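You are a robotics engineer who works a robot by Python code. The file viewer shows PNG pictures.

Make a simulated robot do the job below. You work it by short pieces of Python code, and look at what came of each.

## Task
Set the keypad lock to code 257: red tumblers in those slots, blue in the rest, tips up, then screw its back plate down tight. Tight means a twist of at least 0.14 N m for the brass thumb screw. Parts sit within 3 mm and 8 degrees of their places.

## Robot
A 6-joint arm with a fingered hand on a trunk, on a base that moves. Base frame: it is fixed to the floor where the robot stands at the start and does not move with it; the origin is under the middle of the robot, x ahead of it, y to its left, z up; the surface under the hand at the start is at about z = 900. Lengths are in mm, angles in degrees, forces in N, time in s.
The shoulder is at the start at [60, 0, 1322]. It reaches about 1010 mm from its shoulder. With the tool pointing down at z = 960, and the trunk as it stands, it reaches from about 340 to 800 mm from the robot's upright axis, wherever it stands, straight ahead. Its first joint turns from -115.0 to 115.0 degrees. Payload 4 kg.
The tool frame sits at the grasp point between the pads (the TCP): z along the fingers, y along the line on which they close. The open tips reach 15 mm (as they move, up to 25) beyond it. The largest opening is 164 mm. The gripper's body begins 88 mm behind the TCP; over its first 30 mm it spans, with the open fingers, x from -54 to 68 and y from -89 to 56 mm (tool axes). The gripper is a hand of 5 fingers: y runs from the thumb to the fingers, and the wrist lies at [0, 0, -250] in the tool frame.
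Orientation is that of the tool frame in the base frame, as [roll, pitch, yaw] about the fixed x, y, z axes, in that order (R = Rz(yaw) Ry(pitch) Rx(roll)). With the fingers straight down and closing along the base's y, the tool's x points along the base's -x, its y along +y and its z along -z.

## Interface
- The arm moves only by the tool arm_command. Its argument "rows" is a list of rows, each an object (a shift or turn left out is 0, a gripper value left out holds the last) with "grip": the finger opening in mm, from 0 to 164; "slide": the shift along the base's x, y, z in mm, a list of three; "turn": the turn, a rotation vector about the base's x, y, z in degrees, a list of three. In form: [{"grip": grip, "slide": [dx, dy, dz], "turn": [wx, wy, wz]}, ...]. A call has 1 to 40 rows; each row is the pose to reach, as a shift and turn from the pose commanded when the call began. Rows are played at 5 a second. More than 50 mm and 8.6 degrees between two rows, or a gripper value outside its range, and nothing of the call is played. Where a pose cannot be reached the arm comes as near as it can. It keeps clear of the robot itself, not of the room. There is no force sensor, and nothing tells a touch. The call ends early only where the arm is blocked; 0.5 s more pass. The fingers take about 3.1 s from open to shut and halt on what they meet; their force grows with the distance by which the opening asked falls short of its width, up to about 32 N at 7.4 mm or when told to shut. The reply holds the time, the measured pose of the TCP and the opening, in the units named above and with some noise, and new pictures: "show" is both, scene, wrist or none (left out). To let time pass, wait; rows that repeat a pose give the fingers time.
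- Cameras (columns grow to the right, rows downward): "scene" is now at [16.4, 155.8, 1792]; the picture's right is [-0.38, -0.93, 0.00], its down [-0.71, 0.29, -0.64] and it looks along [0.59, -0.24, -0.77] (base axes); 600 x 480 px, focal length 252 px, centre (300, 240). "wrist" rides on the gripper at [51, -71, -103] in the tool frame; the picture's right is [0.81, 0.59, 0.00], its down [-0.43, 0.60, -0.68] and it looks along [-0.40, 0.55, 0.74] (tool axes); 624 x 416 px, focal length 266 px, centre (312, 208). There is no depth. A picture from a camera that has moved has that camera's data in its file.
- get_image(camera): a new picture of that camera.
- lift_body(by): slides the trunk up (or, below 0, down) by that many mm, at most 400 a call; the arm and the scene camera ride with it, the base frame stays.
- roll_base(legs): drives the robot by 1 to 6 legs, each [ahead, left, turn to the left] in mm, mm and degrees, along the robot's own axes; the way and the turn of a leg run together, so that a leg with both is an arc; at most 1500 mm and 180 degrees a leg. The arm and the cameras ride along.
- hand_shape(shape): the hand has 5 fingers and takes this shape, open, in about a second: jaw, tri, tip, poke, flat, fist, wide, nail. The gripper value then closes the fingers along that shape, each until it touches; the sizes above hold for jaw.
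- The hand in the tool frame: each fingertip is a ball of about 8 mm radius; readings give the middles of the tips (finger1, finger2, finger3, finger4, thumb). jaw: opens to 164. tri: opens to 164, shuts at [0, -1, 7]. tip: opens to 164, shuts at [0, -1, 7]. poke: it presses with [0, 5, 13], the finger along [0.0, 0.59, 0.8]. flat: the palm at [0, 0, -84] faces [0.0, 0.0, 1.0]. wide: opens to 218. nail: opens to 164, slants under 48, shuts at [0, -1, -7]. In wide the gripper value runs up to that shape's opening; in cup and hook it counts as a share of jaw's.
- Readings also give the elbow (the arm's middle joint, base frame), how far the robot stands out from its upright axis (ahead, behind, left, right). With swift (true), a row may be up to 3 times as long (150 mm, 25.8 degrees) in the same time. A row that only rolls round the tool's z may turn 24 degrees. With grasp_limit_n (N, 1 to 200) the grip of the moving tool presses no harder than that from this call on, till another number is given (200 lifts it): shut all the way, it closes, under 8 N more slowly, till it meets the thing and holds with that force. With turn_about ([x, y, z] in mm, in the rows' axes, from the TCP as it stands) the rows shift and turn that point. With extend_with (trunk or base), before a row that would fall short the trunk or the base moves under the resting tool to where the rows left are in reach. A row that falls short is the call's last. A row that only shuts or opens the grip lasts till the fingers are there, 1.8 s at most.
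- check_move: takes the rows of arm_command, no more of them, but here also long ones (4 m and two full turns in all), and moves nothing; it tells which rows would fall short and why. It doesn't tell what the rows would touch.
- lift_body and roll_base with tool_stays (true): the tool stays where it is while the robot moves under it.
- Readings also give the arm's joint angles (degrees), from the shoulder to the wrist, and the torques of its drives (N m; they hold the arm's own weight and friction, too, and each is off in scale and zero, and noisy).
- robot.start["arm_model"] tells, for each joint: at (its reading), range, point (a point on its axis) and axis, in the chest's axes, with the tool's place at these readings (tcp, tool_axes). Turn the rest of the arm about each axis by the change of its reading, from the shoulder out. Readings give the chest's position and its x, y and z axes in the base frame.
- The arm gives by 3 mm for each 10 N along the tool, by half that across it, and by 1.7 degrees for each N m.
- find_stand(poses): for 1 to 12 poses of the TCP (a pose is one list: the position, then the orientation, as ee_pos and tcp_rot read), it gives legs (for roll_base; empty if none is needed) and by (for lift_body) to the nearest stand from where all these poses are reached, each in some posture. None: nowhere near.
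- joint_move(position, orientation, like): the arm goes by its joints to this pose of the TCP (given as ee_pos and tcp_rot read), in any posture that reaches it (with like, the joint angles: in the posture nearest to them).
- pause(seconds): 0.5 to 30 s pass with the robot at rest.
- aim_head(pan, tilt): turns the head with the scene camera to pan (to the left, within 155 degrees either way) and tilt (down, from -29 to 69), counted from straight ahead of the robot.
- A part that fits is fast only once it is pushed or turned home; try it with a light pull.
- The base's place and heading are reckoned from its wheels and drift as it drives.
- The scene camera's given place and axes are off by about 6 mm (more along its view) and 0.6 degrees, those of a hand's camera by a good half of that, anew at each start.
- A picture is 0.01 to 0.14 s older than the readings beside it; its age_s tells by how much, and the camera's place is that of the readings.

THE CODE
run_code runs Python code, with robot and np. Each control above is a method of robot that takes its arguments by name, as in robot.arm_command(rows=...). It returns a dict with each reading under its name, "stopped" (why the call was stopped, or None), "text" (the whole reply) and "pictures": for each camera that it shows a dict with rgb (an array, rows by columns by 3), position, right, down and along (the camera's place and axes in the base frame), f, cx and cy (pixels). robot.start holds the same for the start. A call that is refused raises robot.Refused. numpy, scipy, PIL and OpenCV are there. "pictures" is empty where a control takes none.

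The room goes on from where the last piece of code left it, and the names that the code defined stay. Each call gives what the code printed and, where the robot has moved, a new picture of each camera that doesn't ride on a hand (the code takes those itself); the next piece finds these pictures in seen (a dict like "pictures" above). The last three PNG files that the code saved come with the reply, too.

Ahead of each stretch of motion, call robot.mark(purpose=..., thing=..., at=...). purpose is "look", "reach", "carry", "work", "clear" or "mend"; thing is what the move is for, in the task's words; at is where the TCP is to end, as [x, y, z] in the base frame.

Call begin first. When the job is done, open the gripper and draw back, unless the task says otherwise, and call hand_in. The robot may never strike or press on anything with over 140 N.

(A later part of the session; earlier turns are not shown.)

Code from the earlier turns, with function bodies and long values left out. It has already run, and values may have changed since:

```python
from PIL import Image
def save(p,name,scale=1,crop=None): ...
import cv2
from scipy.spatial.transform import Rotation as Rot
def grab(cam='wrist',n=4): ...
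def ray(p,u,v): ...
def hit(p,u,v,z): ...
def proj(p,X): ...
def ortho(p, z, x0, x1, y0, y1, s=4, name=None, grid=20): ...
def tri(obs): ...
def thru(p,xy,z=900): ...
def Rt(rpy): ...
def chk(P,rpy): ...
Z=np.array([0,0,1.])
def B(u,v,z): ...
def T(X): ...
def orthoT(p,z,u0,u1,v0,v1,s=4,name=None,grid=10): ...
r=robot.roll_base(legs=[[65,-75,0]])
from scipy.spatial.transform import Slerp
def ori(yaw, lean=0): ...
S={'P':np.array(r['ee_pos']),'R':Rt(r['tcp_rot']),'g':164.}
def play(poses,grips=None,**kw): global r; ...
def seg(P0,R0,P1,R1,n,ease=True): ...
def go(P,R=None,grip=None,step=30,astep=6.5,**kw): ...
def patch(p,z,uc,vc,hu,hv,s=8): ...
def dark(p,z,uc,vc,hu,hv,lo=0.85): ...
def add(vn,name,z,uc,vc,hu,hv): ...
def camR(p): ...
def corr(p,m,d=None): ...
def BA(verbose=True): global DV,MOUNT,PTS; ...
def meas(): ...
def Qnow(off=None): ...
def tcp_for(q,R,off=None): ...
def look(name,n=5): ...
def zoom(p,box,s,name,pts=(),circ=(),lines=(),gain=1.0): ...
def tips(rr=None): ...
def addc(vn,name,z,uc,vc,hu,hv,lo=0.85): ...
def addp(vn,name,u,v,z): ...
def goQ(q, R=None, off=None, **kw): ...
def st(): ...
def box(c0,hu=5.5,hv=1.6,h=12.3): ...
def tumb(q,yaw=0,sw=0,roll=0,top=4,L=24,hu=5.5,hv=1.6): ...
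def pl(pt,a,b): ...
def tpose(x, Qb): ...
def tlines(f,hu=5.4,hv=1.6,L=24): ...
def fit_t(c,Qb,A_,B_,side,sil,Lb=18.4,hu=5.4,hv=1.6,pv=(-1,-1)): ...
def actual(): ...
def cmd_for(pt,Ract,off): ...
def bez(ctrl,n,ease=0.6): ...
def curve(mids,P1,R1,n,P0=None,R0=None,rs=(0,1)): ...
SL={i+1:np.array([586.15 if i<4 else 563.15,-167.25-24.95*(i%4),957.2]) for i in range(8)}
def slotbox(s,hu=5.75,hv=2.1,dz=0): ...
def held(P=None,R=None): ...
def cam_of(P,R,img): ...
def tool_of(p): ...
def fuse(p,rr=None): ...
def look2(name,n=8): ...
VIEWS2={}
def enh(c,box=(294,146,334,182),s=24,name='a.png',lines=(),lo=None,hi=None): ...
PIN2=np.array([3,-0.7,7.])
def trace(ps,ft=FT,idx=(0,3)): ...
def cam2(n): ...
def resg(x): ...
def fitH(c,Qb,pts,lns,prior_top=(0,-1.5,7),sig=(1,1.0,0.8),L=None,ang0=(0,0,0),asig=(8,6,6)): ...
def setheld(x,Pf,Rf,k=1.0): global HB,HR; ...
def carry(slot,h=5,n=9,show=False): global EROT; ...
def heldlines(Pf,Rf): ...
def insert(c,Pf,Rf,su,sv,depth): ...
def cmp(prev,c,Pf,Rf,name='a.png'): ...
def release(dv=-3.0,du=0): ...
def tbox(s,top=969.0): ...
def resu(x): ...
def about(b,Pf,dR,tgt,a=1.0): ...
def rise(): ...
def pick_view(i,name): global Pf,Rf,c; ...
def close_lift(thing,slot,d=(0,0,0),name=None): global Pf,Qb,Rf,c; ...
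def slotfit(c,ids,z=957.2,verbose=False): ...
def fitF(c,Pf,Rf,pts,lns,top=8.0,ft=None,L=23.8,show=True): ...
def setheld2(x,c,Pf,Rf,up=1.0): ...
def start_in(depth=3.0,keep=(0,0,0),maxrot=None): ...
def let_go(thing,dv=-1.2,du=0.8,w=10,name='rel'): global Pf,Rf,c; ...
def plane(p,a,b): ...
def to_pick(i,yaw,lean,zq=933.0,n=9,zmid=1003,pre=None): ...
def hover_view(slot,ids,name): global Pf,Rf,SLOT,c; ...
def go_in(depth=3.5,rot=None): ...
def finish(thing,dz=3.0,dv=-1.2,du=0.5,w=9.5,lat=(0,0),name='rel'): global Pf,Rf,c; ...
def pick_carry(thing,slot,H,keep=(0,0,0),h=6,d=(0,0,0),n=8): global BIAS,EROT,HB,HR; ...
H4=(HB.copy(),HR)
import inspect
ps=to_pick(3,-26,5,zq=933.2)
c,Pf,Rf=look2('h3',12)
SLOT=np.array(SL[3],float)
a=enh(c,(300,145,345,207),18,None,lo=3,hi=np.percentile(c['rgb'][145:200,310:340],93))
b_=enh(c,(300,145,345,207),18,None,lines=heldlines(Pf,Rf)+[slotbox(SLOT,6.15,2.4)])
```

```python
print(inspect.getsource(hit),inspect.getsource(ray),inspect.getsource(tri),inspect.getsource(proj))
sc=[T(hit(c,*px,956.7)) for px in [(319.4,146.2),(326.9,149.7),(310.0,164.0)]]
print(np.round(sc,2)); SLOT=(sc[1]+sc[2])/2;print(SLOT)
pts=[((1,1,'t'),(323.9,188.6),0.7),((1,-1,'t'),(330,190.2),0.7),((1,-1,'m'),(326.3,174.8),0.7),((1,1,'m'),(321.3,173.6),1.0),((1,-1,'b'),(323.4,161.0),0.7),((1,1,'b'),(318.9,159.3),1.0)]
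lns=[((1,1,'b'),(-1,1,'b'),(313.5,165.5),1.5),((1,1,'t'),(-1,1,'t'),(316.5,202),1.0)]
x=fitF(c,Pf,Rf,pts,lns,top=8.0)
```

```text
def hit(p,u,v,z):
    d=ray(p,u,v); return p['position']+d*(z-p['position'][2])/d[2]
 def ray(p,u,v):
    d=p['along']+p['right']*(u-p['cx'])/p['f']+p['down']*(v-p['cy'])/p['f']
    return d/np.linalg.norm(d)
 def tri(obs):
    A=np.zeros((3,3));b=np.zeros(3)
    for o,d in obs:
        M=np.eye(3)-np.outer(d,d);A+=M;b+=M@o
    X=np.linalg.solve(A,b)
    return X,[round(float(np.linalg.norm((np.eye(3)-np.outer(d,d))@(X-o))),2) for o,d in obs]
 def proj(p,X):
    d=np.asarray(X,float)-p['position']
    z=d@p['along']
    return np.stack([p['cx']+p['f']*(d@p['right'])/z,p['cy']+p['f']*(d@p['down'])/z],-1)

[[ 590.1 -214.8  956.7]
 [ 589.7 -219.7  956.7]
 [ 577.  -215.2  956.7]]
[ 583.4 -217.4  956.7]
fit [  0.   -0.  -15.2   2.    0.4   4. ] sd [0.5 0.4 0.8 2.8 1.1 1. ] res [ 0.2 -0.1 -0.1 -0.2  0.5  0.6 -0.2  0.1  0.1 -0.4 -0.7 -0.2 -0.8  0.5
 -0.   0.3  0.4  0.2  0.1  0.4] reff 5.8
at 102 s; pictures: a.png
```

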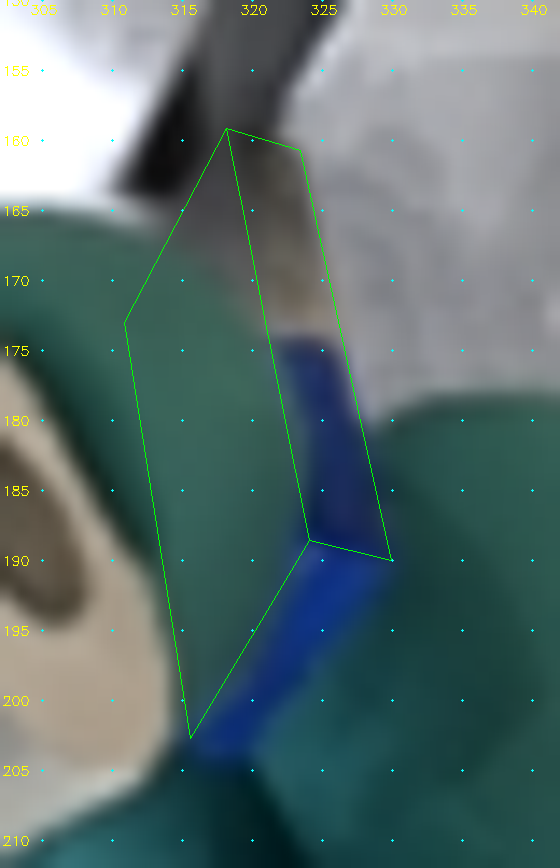

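```python
setheld2(x,c,Pf,Rf,0.6);print(T(held(Pf,Rf)(0,0,0)))
SLOT=np.array([583.5,-217.4,956.7])
prev=c['rgb']
go_in(4.5,rot=(-1,0,-2.2))
c,Pf,Rf=look2('i3',8);print('bottom',T(held(Pf,Rf)(0,0,0)),'pinch',T(Pf+Rf.apply(PIN2)))
a=enh(c,(300,145,345,207),18,None,lo=3,hi=np.percentile(c['rgb'][145:200,310:340],93));b_=enh(c,(300,145,345,207),18,None,lines=heldlines(Pf,Rf)+[slotbox(SLOT,6.15,2.4)])
Image.fromarray(np.hstack([a,b_])).save('a.png')
```

```text
[ 581.5 -217.1  964. ]
t 102.9 stop None tcpT [ 582.6 -217.9  975.2] err [-0.3 -1.9  1.9] rot err [-0.  -0.  -0.1] grip 0.5
Q [ 582.9  -217.67  968.14] tips [[6.1, 7.1, 8.3], [-5.4, 5.5, 7.2], [0.1, -6.2, 5.2]] spread [[673.6, -237.2, 969.7], [519.8, -148.5, 965.6]] tq [1.03, -23.65, 0.19, -7.87, -0.01, 0.26, 0.05]
[[88.6, -28.5, 5.3], [6.1, 7.1, 8.3], [-5.4, 5.5, 7.2], [-89.0, -30.2, 4.6], [0.1, -6.2, 5.2]]
fused-cmd [-0.5 -0.5  1.5] [-0.1 -0.  -0.1]
bottom [ 585.8 -218.4  953.3] pinch [ 585.2 -218.1  967.9]
at 103 s; pictures: scene, a.png
```

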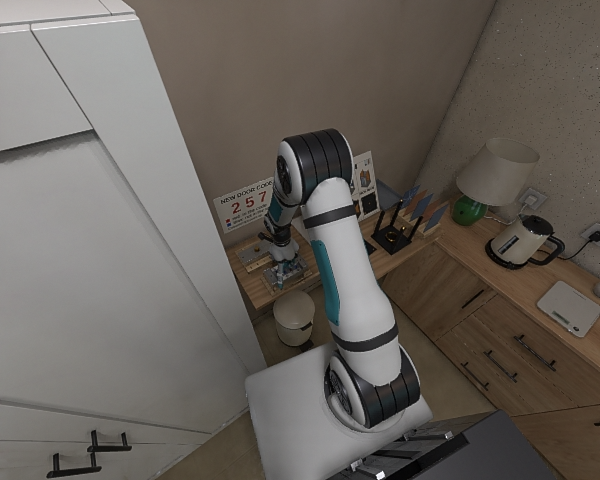

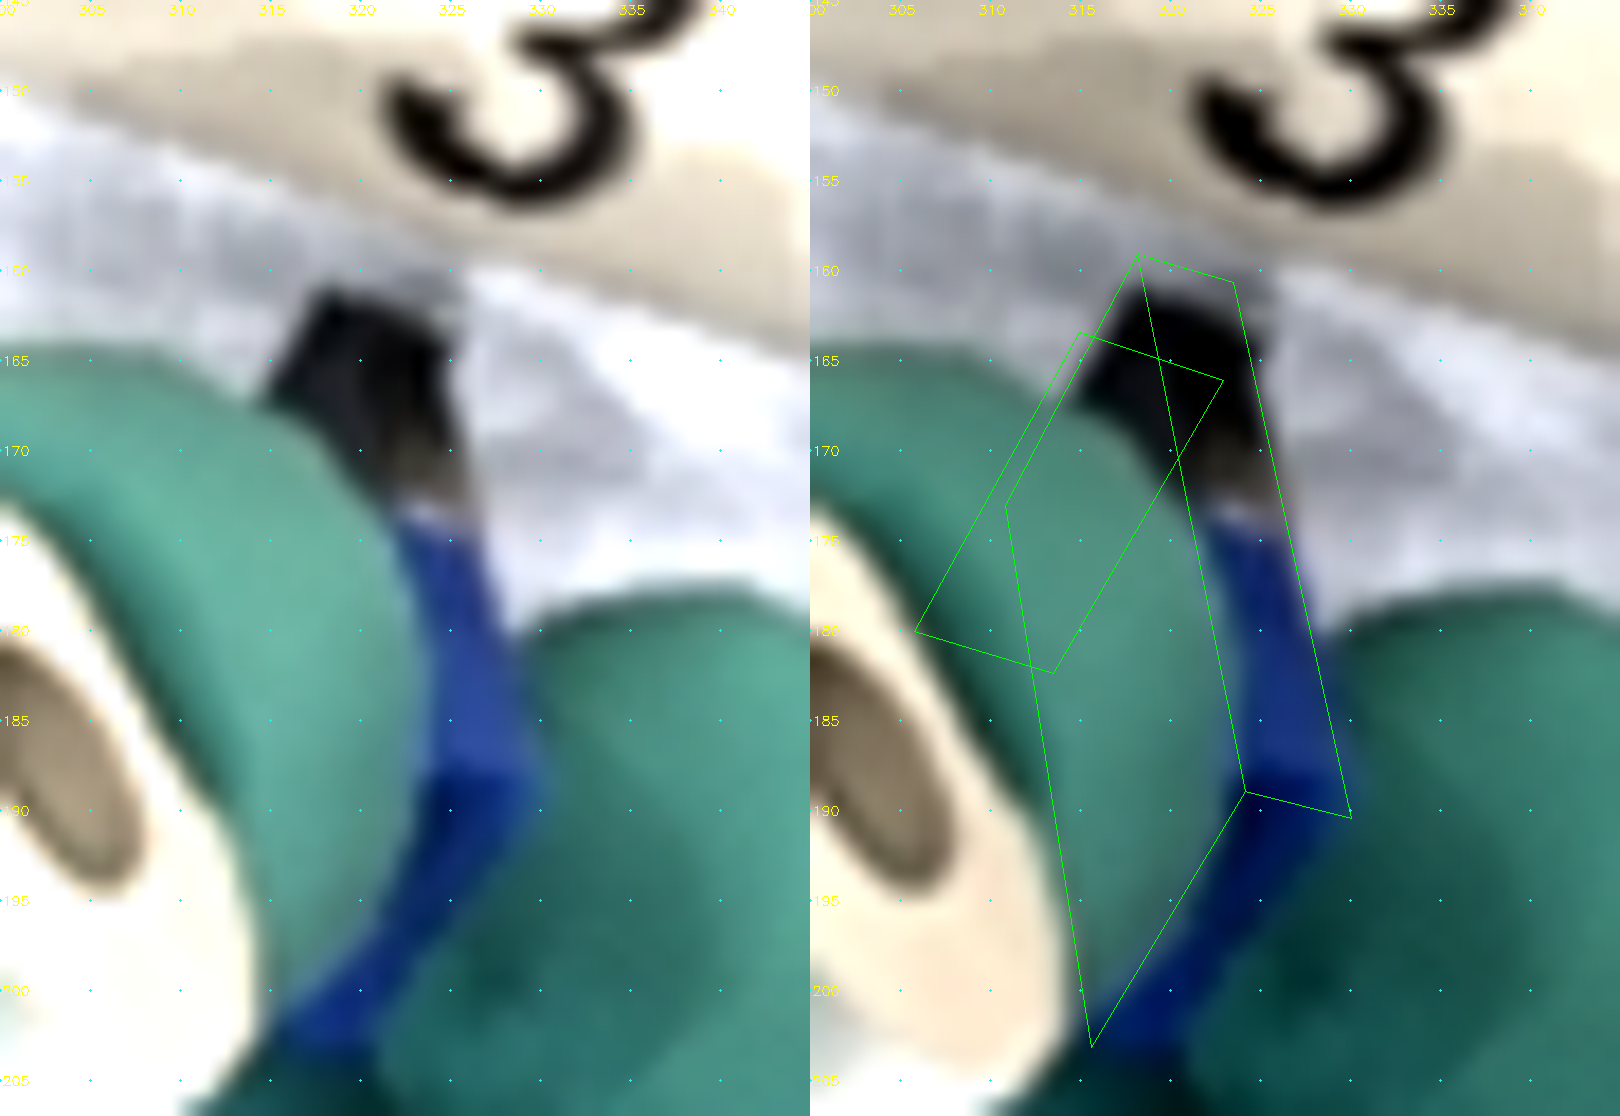

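```python
finish('blue tumbler', dz=0, dv=-0.8, du=0.0, w=9)
```

```text
t 104.6 stop None tcpT [ 580.9 -215.8  975.8] err [-2.   1.   0.5] rot err [-0.  -0.  -0.1] grip 9.5
Q [ 581.21 -215.56  968.74] tips [[9.3, 9.8, 6.9], [-7.8, 8.0, 6.2], [0.3, -9.7, 4.7]] spread [[671.9, -235.1, 970.3], [518.1, -146.4, 966.2]] tq [1.13, -23.89, -0.02, -7.85, -0.19, 0.55, 0.02]
[[88.6, -28.5, 5.3], [9.3, 9.8, 6.9], [-7.8, 8.0, 6.2], [-89.0, -30.2, 4.6], [0.3, -9.7, 4.7]]
fused-cmd [-1.9  0.9  1.4] [-0.   0.1 -0.1]
at 105 s; pictures: scene, a.png
```

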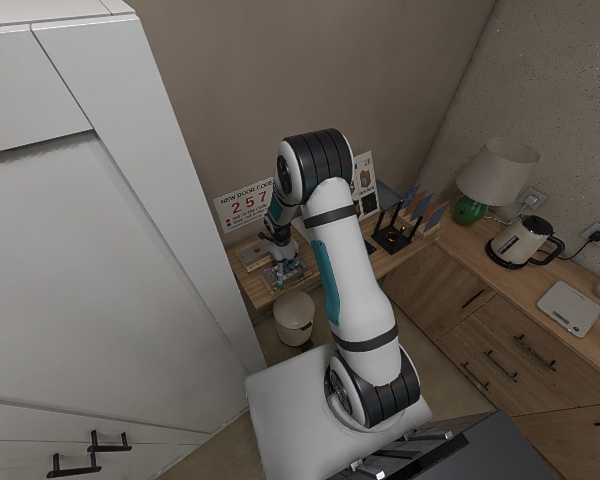

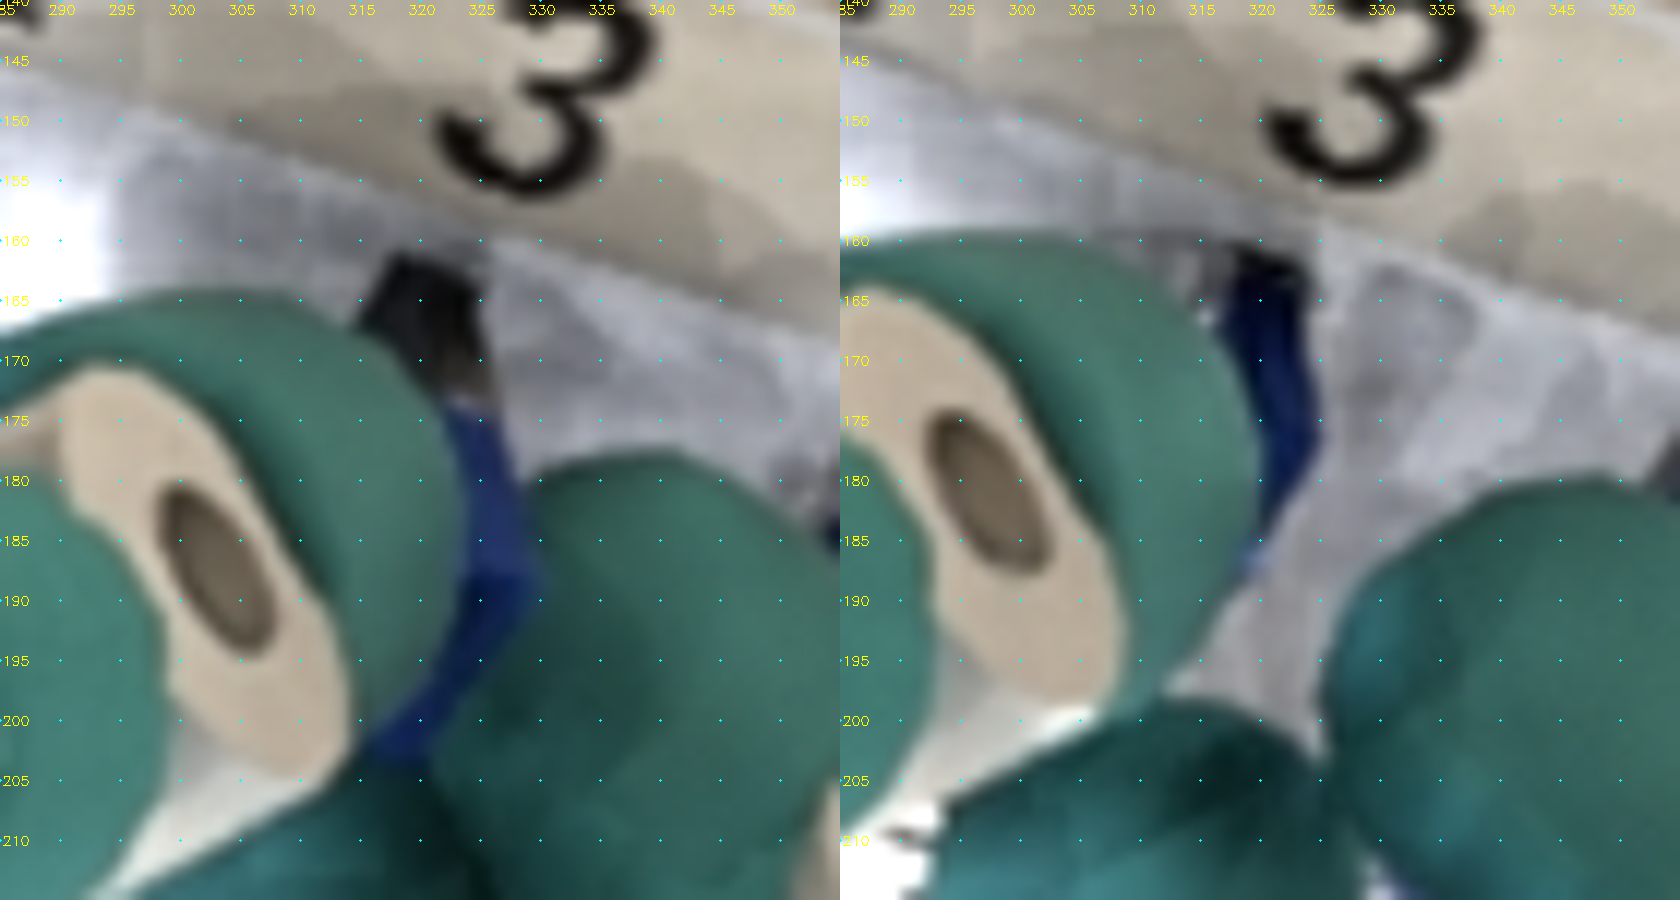

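```python
print(list(VIEWS2.keys()));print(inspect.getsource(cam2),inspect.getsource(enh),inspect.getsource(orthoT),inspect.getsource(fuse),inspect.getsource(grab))
ims=[]
for k in ['t6','t7','t8']:
    cc=cam2(k); cc=cc[0] if isinstance(cc,tuple) else cc
    ims.append(cv2.resize(cc['rgb'],None,fx=1.3,fy=1.3,interpolation=cv2.INTER_CUBIC)); print(k,T(cc['position']))
cc=cam2('t5');cc=cc[0] if isinstance(cc,tuple) else cc
ims.append(cv2.resize(cc['rgb'],None,fx=1.3,fy=1.3,interpolation=cv2.INTER_CUBIC))
Image.fromarray(np.vstack([np.hstack(ims[:2]),np.hstack(ims[2:])]).astype(np.uint8)).save('a.png')
```

```text
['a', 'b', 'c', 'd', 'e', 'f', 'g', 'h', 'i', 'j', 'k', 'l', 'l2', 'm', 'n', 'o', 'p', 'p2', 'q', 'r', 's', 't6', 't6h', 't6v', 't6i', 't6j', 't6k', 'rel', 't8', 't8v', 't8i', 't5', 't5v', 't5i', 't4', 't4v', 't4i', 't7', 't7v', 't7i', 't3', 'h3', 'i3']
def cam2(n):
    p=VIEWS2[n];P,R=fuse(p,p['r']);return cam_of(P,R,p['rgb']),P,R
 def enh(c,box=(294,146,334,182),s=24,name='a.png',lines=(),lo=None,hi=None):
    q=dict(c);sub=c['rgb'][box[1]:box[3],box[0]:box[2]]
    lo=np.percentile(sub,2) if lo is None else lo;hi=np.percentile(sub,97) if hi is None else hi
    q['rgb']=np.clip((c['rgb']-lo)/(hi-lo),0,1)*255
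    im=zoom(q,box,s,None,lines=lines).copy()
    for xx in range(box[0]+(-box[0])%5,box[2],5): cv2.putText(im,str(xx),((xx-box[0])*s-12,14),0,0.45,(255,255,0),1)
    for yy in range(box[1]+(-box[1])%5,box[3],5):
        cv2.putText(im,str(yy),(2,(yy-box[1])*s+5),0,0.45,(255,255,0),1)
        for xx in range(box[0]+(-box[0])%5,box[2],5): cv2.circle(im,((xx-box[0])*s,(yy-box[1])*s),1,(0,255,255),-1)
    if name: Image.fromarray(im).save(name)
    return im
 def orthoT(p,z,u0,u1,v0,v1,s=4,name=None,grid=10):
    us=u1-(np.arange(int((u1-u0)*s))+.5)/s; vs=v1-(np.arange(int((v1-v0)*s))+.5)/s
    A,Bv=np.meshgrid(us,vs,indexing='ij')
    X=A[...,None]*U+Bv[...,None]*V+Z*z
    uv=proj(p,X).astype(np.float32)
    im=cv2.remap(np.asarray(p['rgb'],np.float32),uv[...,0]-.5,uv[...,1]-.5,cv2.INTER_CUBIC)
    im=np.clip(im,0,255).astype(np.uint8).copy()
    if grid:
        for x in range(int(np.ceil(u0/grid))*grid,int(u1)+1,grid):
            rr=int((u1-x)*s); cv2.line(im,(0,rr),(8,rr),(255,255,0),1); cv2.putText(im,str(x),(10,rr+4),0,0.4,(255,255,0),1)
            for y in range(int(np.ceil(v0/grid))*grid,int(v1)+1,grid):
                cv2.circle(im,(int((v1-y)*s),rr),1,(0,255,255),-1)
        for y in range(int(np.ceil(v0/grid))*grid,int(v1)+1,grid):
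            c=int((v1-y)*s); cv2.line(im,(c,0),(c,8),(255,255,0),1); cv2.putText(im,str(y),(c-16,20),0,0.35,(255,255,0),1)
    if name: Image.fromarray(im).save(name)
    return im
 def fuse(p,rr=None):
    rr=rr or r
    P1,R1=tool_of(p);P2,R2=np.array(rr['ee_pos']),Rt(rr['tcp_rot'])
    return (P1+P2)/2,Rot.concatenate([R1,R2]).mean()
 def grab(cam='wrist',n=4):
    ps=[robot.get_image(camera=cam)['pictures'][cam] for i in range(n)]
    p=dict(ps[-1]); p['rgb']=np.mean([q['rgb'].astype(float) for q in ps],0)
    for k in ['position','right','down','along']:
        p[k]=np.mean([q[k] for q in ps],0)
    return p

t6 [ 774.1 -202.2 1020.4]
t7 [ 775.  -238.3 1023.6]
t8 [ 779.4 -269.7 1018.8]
at 105 s; pictures: a.png
```

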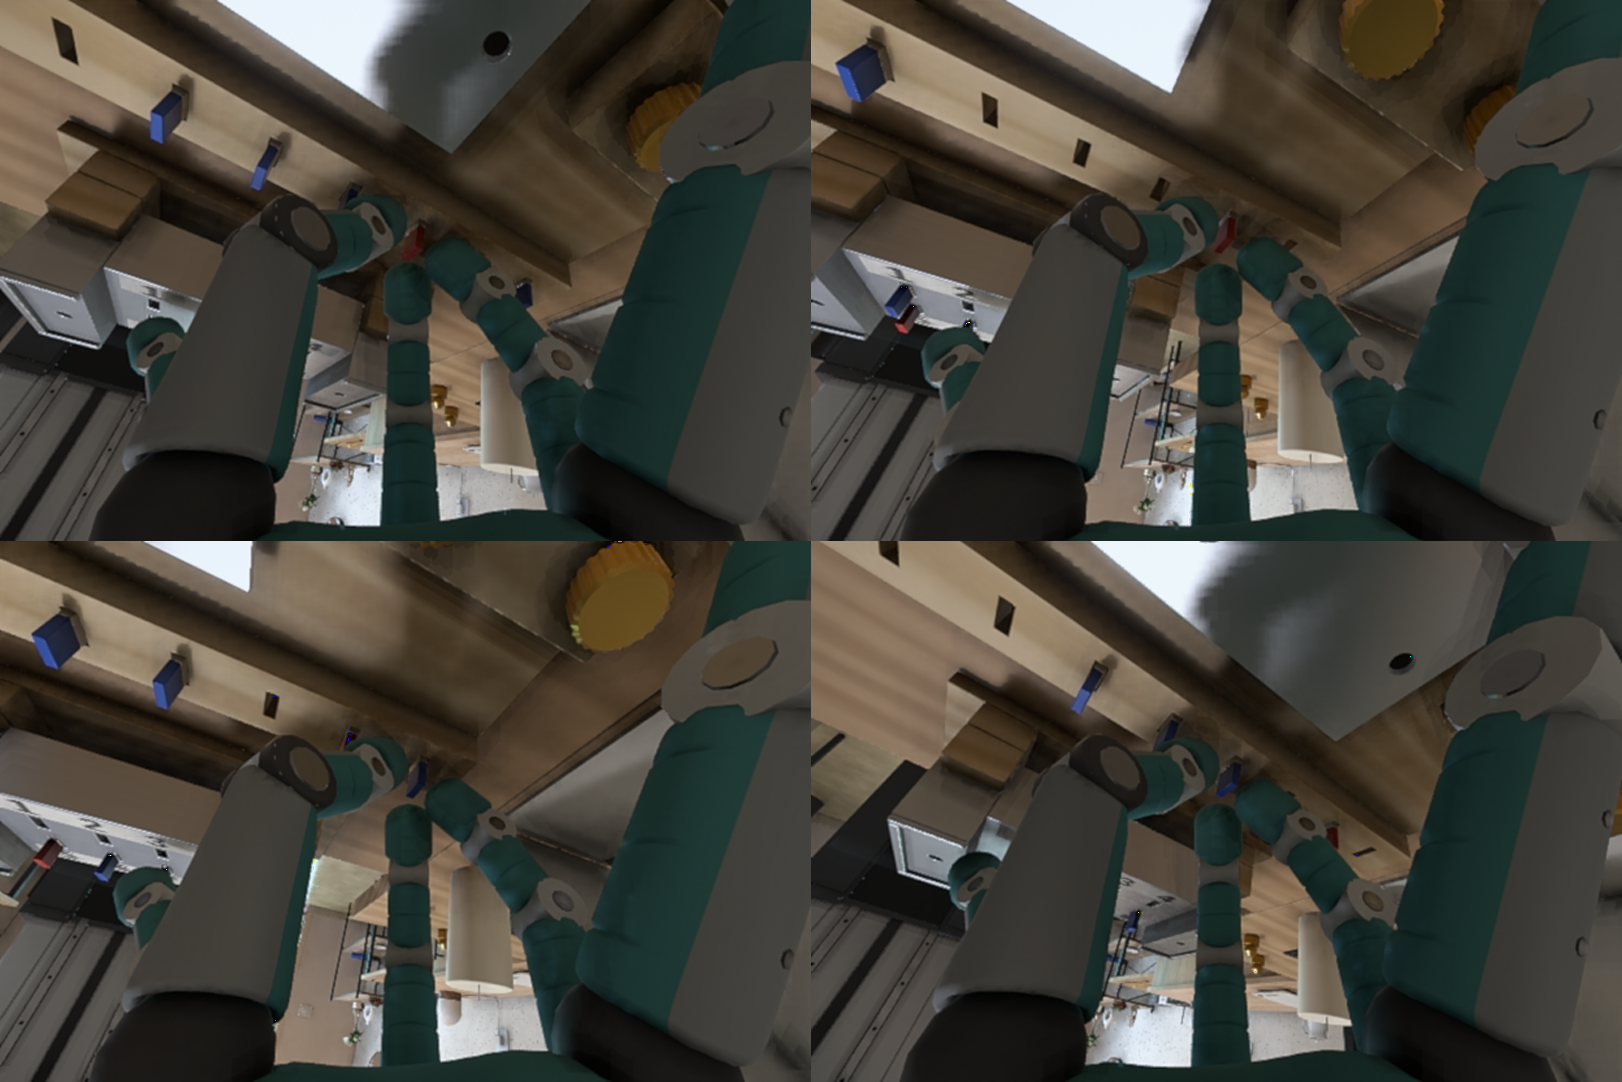

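```python
def gam(c,g=0.6,k=1.0):
    q=dict(c);q['rgb']=255*np.clip(c['rgb']*k/255,0,1)**g;return q
a=[orthoT(gam(cam2(k)[0]),939,740,785,-335,-255,9,None,5) for k in ['t6','t7','t8']]
b_=orthoT(gam(cam2('t3')[0]),941,725,770,-203,-123,9,None,5)
Image.fromarray(np.vstack([np.hstack(a[:2]),np.hstack([a[2],b_])])).save('a.png')
for k in VIEWS2:
    cc=cam2(k)[0];print(k,T(cc['position']).round(0),proj(cc,B(747,-163,941)).round(0),proj(cc,B(763,-273,939)).round(0),proj(cc,B(763,-317,939)).round(0))
```

```text
a [ 607.  -98. 1078.] [823. -16.] [663. 195.] [623. 235.]
b [ 606.  -98. 1072.] [848. -14.] [672. 201.] [630. 241.]
c [ 607. -100. 1069.] [866. -18.] [677. 204.] [634. 243.]
d [ 606. -100. 1064.] [890. -16.] [686. 209.] [640. 249.]
e [ 606.  -99. 1062.] [893. -12.] [686. 213.] [640. 252.]
f [ 606. -101. 1091.] [797. -37.] [654. 176.] [617. 217.]
g [ 748.  -80. 1043.] [479. 124.] [623. 209.] [650. 239.]
h [ 748.  -80. 1041.] [481. 125.] [626. 211.] [653. 241.]
i [ 747.  -79. 1086.] [444.  87.] [570. 164.] [597. 193.]
j [ 632. -114. 1087.] [ 698. -495.] [ 847. -176.] [857. -86.]
k [ 632. -114. 1077.] [ 761. -569.] [ 899. -193.] [902. -93.]
l [ 635. -118. 1108.] [ 596. -398.] [ 757. -156.] [778. -79.]
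l2 [ 635. -118. 1108.] [ 596. -398.] [ 757. -156.] [778. -79.]
m [ 633. -124. 1087.] [ 753. -523.] [ 899. -163.] [905. -63.]
n [ 633. -118. 1091.] [ 738. -462.] [ 881. -143.] [889. -50.]
o [ 634. -111. 1084.] [ 705. -571.] [ 851. -215.] [ 858. -118.]
p [ 635. -109. 1076.] [ 748. -598.] [ 882. -213.] [ 884. -113.]
p2 [ 635. -109. 1076.] [ 748. -598.] [ 882. -213.] [ 884. -113.]
q [ 633. -112. 1079.] [ 738. -624.] [ 878. -228.] [ 880. -126.]
r [ 632. -112. 1070.] [ 814. -714.] [ 929. -243.] [ 922. -130.]
s [ 632. -114. 1070.] [ 812. -741.] [ 930. -252.] [ 923. -137.]
t6 [ 774. -202. 1020.] [ 120. -148.] [523.  99.] [589. 165.]
t6h [ 774. -201. 1069.] [ 212. -152.] [486.  33.] [542.  93.]
t6v [ 652. -170. 1068.] [ 1805. -5414.] [1449. -808.] [1317. -429.]
t6i [ 635. -169. 1078.] [  687. -1443.] [ 967. -475.] [ 969. -284.]
t6j [ 632. -168. 1075.] [  779. -1705.] [1026. -523.] [1015. -311.]
t6k [ 632. -168. 1071.] [  829. -1928.] [1060. -550.] [1041. -323.]
rel [ 662. -170. 1074.] [ 452. -913.] [ 821. -355.] [ 857. -214.]
t8 [ 779. -270. 1019.] [-413. -390.] [336. -56.] [480.  45.]
t8v [ 649. -191. 1071.] [-2016. 44890.] [ 1414. -1247.] [1263. -666.]
t8i [ 650. -190. 1061.] [-244. 6959.] [ 1587. -1308.] [1335. -639.]
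t5 [ 768. -165. 1024.] [304. -43.] [570. 161.] [609. 214.]
t5v [ 669. -185. 1071.] [  401. -2365.] [ 905. -539.] [ 906. -306.]
t5i [ 669. -183. 1062.] [  533. -2997.] [ 939. -508.] [ 920. -270.]
t4 [ 764. -151. 1035.] [337.  17.] [613. 120.] [673. 161.]
t4v [ 664. -123. 1085.] [ 598. -462.] [ 855. -215.] [ 890. -127.]
t4i [ 662. -125. 1074.] [ 652. -540.] [ 909. -226.] [ 935. -126.]
t7 [ 775. -238. 1024.] [-111. -284.] [445.  11.] [545.  95.]
t7v [ 669. -135. 1074.] [ 703. -752.] [ 887. -225.] [ 884. -106.]
t7i [ 671. -133. 1060.] [ 766. -856.] [ 920. -223.] [906. -98.]
t3 [ 762. -118. 1036.] [421.  72.] [639. 163.] [684. 199.]
h3 [ 660. -172. 1084.] [ 463. -823.] [ 813. -342.] [ 854. -208.]
i3 [ 663. -170. 1072.] [ 447. -911.] [ 820. -349.] [ 856. -208.]
at 105 s; pictures: a.png
```

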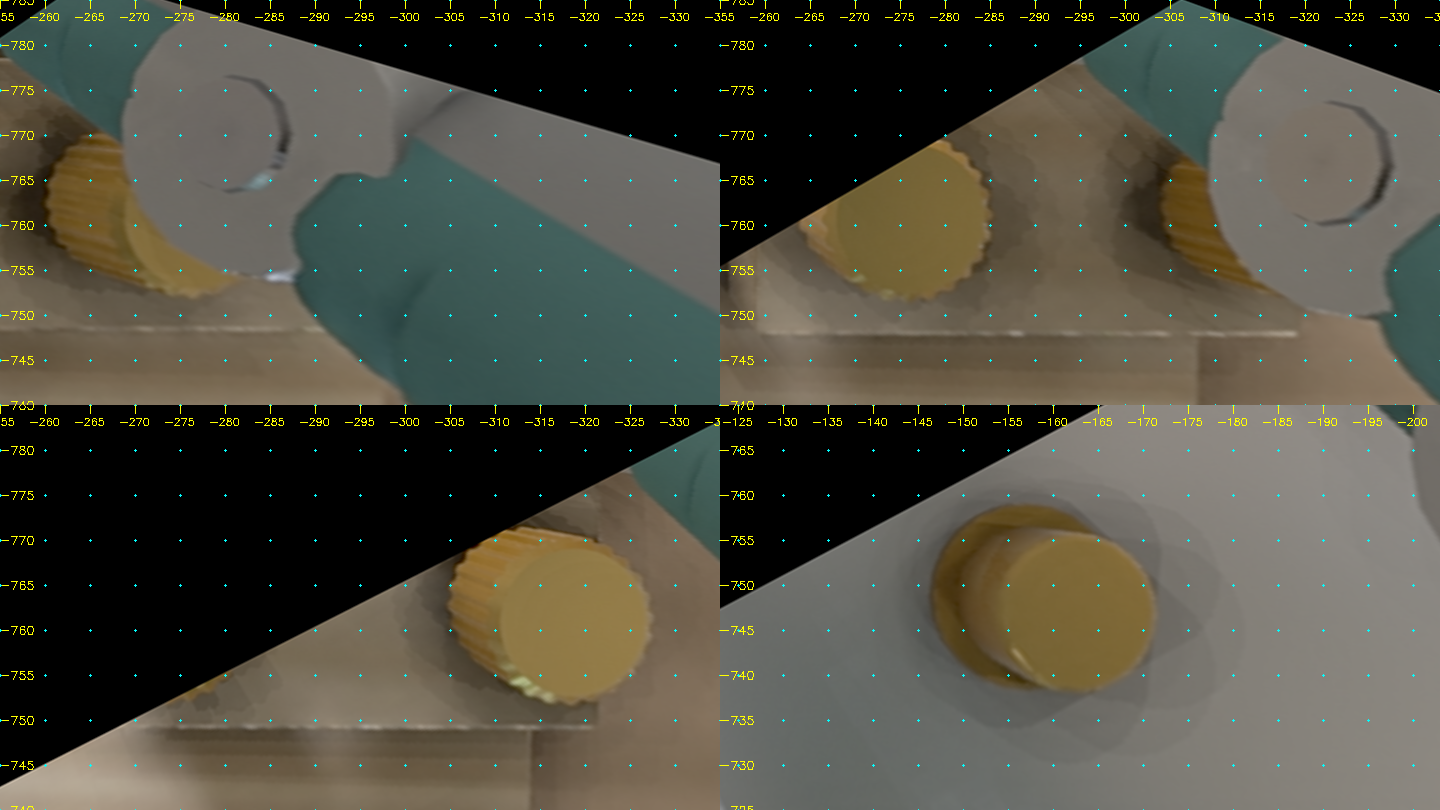

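```python
pre=rise();P0,R0=pre[-1]
P1=B(604,-208,1028);R1=ori(5,0)
ps,s=bez([P0,P0+Z*14,P1],4,ease=0.1);sl=Slerp([0,1],Rot.concatenate([R0,R1]))
ps=pre+[(p,sl((i+1)/4)) for i,p in enumerate(ps)]
robot.mark(purpose='clear',thing='blue tumbler',at=list(P1))
play(ps,[12]*3+[20,30,40,50])
robot.mark(purpose='reach',thing='back plate',at=list(B(747,-163,941)))
r=robot.hand_shape(shape='jaw');print(r['t'],r['grip_width'],r['fingertips'],r['joint angles'] if 'joint angles' in r else r.keys())
c,Pf,Rf=look2('chk',8);save(c,'b.png',2)
orthoT(gam(c,0.8),969,530,620,-295,-115,8,'a.png',10)
```

```text
Traceback (most recent call last):
  File "code90", line 6, in <module>
    play(ps,[12]*3+[20,30,40,50])
    ~~~~^^^^^^^^^^^^^^^^^^^^^^^^^
  File "code8", line 16, in play
    r=robot.arm_command(rows=rows,**kw)
Refused: row 4 steps farther than a row can; nothing moved
at 105 s; pictures: scene
```

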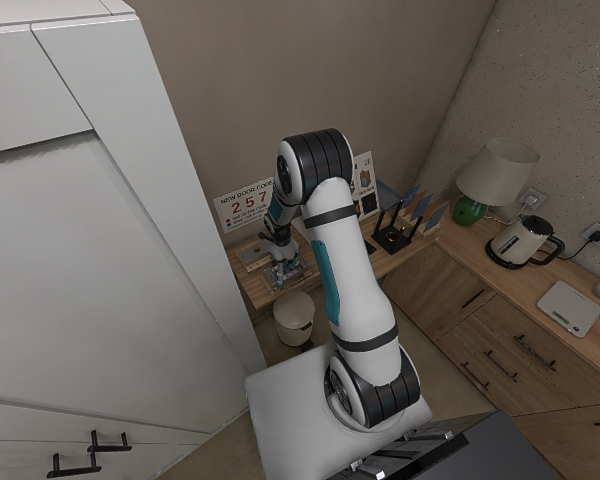

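```python
pre=rise();P0,R0=pre[-1]
P1=B(604,-208,1028);R1=ori(8,0);print(np.degrees((R1*R0.inv()).magnitude()))
ps,s=bez([P0,P0+Z*14,P1],5,ease=0.1);sl=Slerp([0,1],Rot.concatenate([R0,R1]))
ps=pre+[(p,sl((i+1)/5)) for i,p in enumerate(ps)]
robot.mark(purpose='clear',thing='blue tumbler',at=list(P1))
play(ps,[12]*3+[20,30,40,50,60])
robot.mark(purpose='reach',thing='back plate',at=list(B(747,-163,941)))
r=robot.hand_shape(shape='jaw');print(r['text'])
c,Pf,Rf=look2('chk',8);save(c,'b.png',2)
orthoT(gam(c,0.8),969,530,620,-295,-115,8,'a.png',10)
```

```text
37.7010249396287
t 106.8 stop None tcpT [ 602.1 -207.1 1028.6] err [-1.9  0.9  0.6] rot err [-0.1  0.3  0.1] grip 56.0
t: 107.7
ee_pos: [632.2, -74.0, 1028.5]
tcp_rot: [179.9, 0.3, 20.3]
grip_width: 155.5
shape: jaw
fingertips: [[85.6, -28.4, 6.1], [51.7, 72.5, 7.4], [-51.5, 71.6, 6.4], [-85.6, -28.1, 6.1], [-0.3, -88.4, 6.6]]
joint angles: [0.0, 35.9, 0.0, 108.2, -0.1, 35.9, 69.9]
joint torques: [0.68, -25.21, 0.26, -10.53, 0.04, 0.08, 0.07]
elbow: [364.0, -72.8, 1583.9]
trunk travel left (down, up): [-850.0, 140.0]
robot x, y, heading: [64.9, -74.7, 0.2]
stands out: [654.0, 351.0, 318.0, 318.0]
chest position: [65.5, -74.4, 1322.3]
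chest axes: [[1.0, 0.001, -0.0017], [-0.001, 1.0, -0.0008], [0.0017, 0.0008, 1.0]]
head pan, tilt: [-22.2, 50.3]
fused-cmd [-1.7  1.2  1. ] [-0.1  0.2 -0. ]
at 108 s; pictures: scene, b.png, a.png
```

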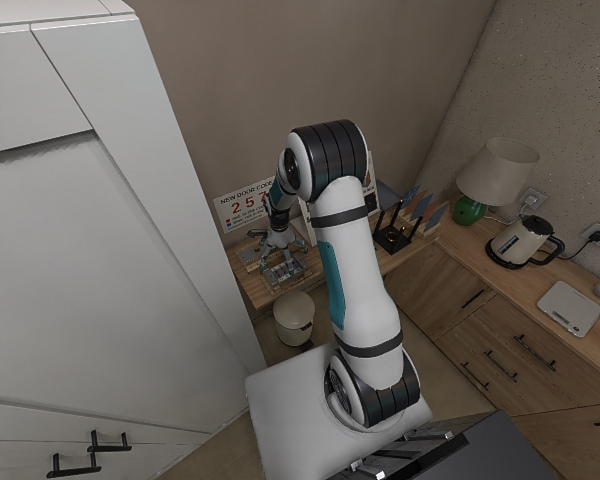

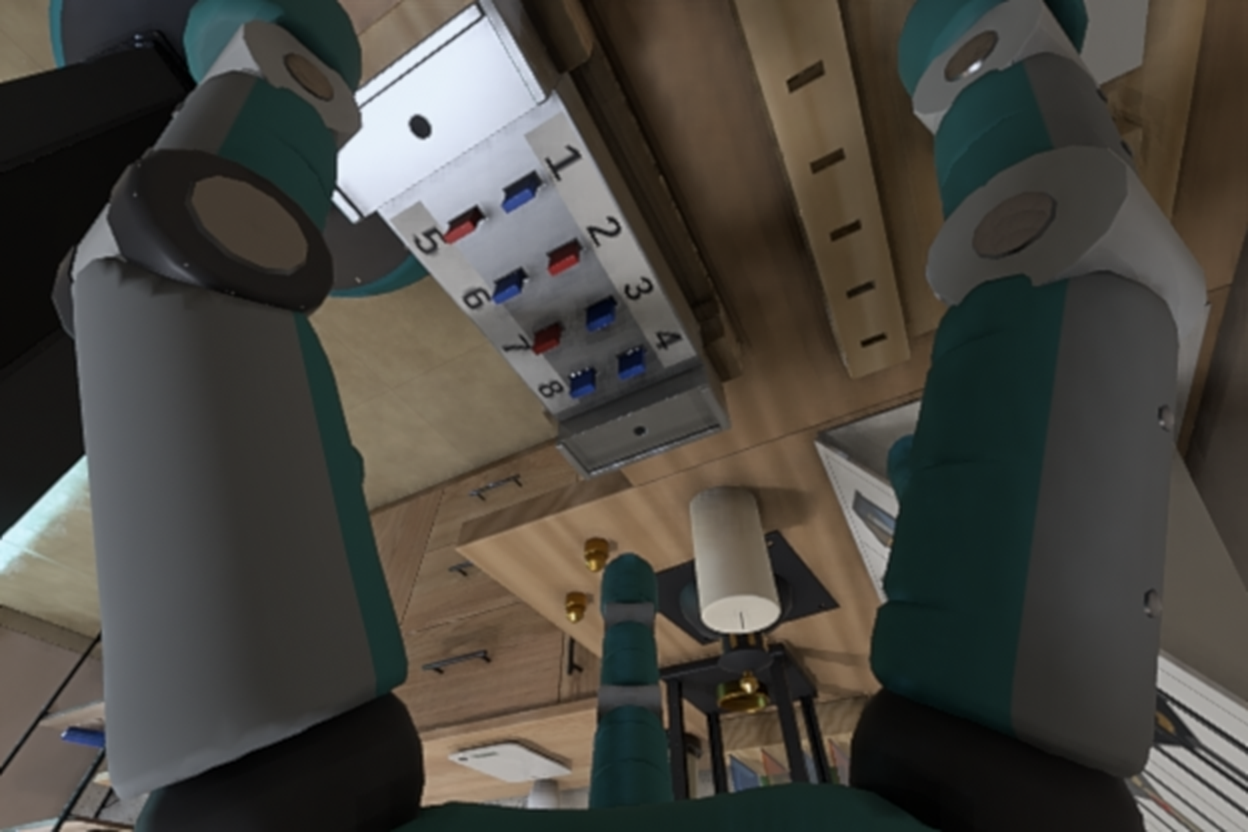

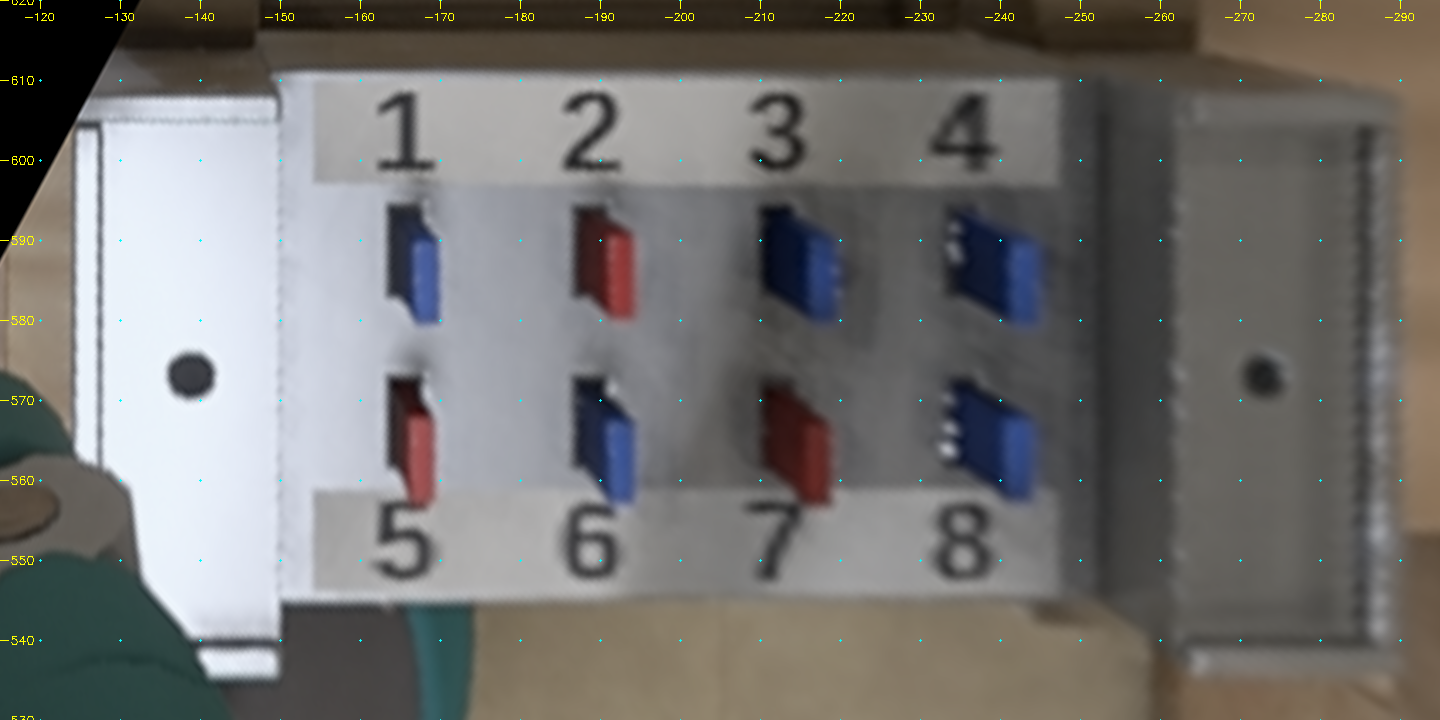

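```python
BIAS=B(-1.4,0.8,0.6);EROT=Rot.from_rotvec(B(0,0.2,0),degrees=True)
KN=np.array([746.9,-162.8,942.3])
P1,R1=cmd_for(KN,ori(126,0),np.zeros(3))
P0,R0=S['P'],S['R']
Pa=P1+Z*22
n=15
ps,s=bez([P0,P0+B(50,15,4),Pa+Z*45,Pa],n,ease=0.2);sl=Slerp([0,1],Rot.concatenate([R0,R1]))
ps=[(p,sl(min(1,(i+1)/14))) for i,p in enumerate(ps)]+[(P1+Z*h,R1) for h in (12,4,0)]
for p,q in ps: print(T(p).round(0),T(p+q.apply([68,-89,-100])).round(0))
robot.mark(purpose='reach',thing='back plate',at=list(P1))
play(ps,list(np.linspace(140,32,11))+[32]*(len(ps)-11));print(r['fingertips'],r['joint angles'],r['joint torques'])
c,Pf,Rf=look2('kn',8);save(c,'b.png',2)
orthoT(gam(c,0.8),924.8,700,795,-255,-70,8,'a.png',10);print(T(Pf))
```

```text
[ 613. -205. 1028.] [ 653. -101. 1128.]
[ 623. -202. 1028.] [ 647.  -93. 1128.]
[ 635. -199. 1028.] [ 643.  -87. 1127.]
[ 647. -195. 1026.] [ 639.  -83. 1126.]
[ 661. -191. 1024.] [ 636.  -81. 1124.]
[ 675. -186. 1021.] [ 634.  -82. 1120.]
[ 688. -182. 1017.] [ 633.  -85. 1116.]
[ 701. -178. 1012.] [ 632.  -90. 1111.]
[ 713. -174. 1006.] [ 632.  -97. 1106.]
[ 724. -171. 1000.] [ 632. -107. 1100.]
[ 733. -168.  993.] [ 633. -118. 1093.]
[ 740. -166.  986.] [ 633. -131. 1086.]
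[ 745. -165.  979.] [ 634. -146. 1078.]
[ 747. -164.  971.] [ 635. -161. 1071.]
[ 748. -164.  964.] [ 636. -161. 1063.]
[ 748. -164.  954.] [ 636. -161. 1053.]
[ 748. -164.  946.] [ 636. -161. 1045.]
[ 748. -164.  942.] [ 636. -161. 1041.]
t 111.8 stop None tcpT [ 746.6 -163.6  941.4] err [-1.7 -0.  -0.3] rot err [ 0.1  0.1 -0.2] grip 32.0
[[23.0, -6.8, 6.9], [14.0, 19.5, 7.1], [-14.3, 19.1, 5.7], [-22.8, -7.8, 6.4], [0.7, -23.6, 6.3]] [-6.4, 61.7, 0.0, 73.7, 0.1, 44.3, -41.7] [0.49, -32.77, 0.09, -12.45, -0.07, 0.06, 0.09]
fused-cmd [-1.8  0.4  0.2] [ 0.1  0.1 -0.2]
[ 746.5 -163.2  941.9]
at 112 s; pictures: scene, b.png, a.png
```

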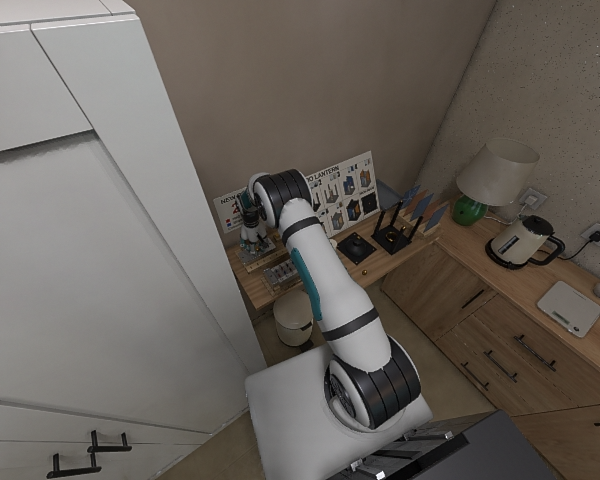

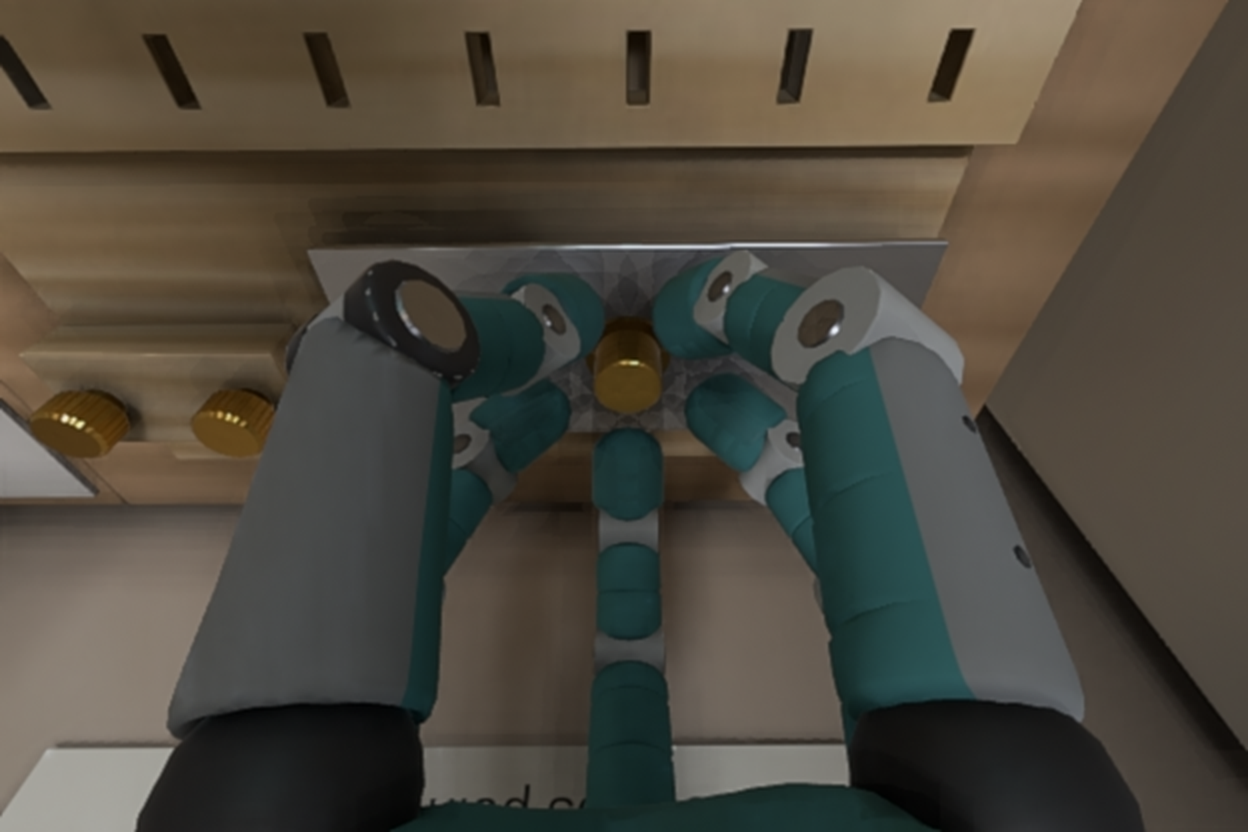

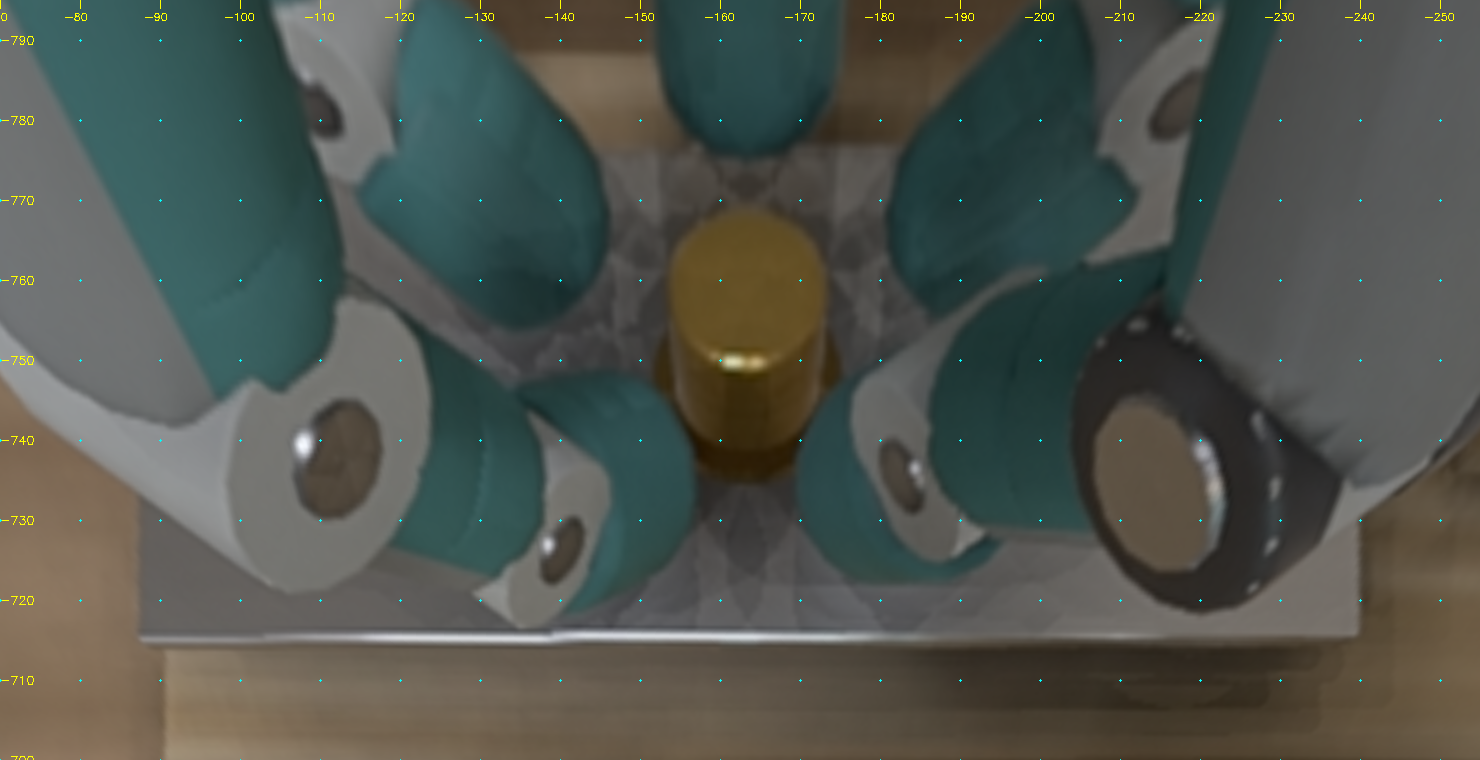

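```python
P=S['P'].copy();R=S['R']
P1=P+B(574.2-746.4,-205.2+163.4,999.5-941.9)
lift=[(P+Z*z,R) for z in (3,12,28)]
P0=lift[-1][0]
ps,s=bez([P0,P0+B(-8,-2,50),P1+B(25,6,26),P1],9,ease=0.25)
ps=[(p,R) for p in ps]
print([T(p-Z*20).round(0).tolist() for p,q in ps])
robot.mark(purpose='carry',thing='back plate',at=list(P1-Z*9))
play([(P,R)]+lift+ps,[6]*(1+len(lift)+len(ps)),grasp_limit_n=25);print(r['fingertips'],r['joint angles'],r['joint torques'])
c,Pf,Rf=look2('pl',10);save(c,'b.png',2)
orthoT(gam(c,0.8),Pf[2]-17,520,620,-300,-110,8,'a.png',10);print(T(Pf))
```

```text
[[743.0, -165.0, 962.0], [730.0, -168.0, 974.0], [709.0, -173.0, 984.0], [683.0, -179.0, 991.0], [654.0, -187.0, 994.0], [626.0, -193.0, 994.0], [603.0, -199.0, 991.0], [586.0, -203.0, 986.0], [576.0, -205.0, 979.0]]
t 115.5 stop None tcpT [ 573.3 -205.8 1000.3] err [-2.8 -0.4  1. ] rot err [ 0.  -0.  -0.2] grip 13.4
[[11.9, -3.7, 6.3], [8.0, 9.6, 5.2], [-8.2, 10.6, 5.7], [-13.3, -3.5, 5.3], [-0.5, -13.2, 5.4]] [0.7, 36.7, 0.0, 113.3, 0.3, 29.7, -49.0] [0.31, -25.3, 0.08, -10.42, -0.13, 0.22, 0.08]
fused-cmd [-1.7 -0.   1. ] [ 0.1 -0.  -0.2]
[ 574.4 -205.4 1000.3]
at 115 s; pictures: scene, b.png, a.png
```

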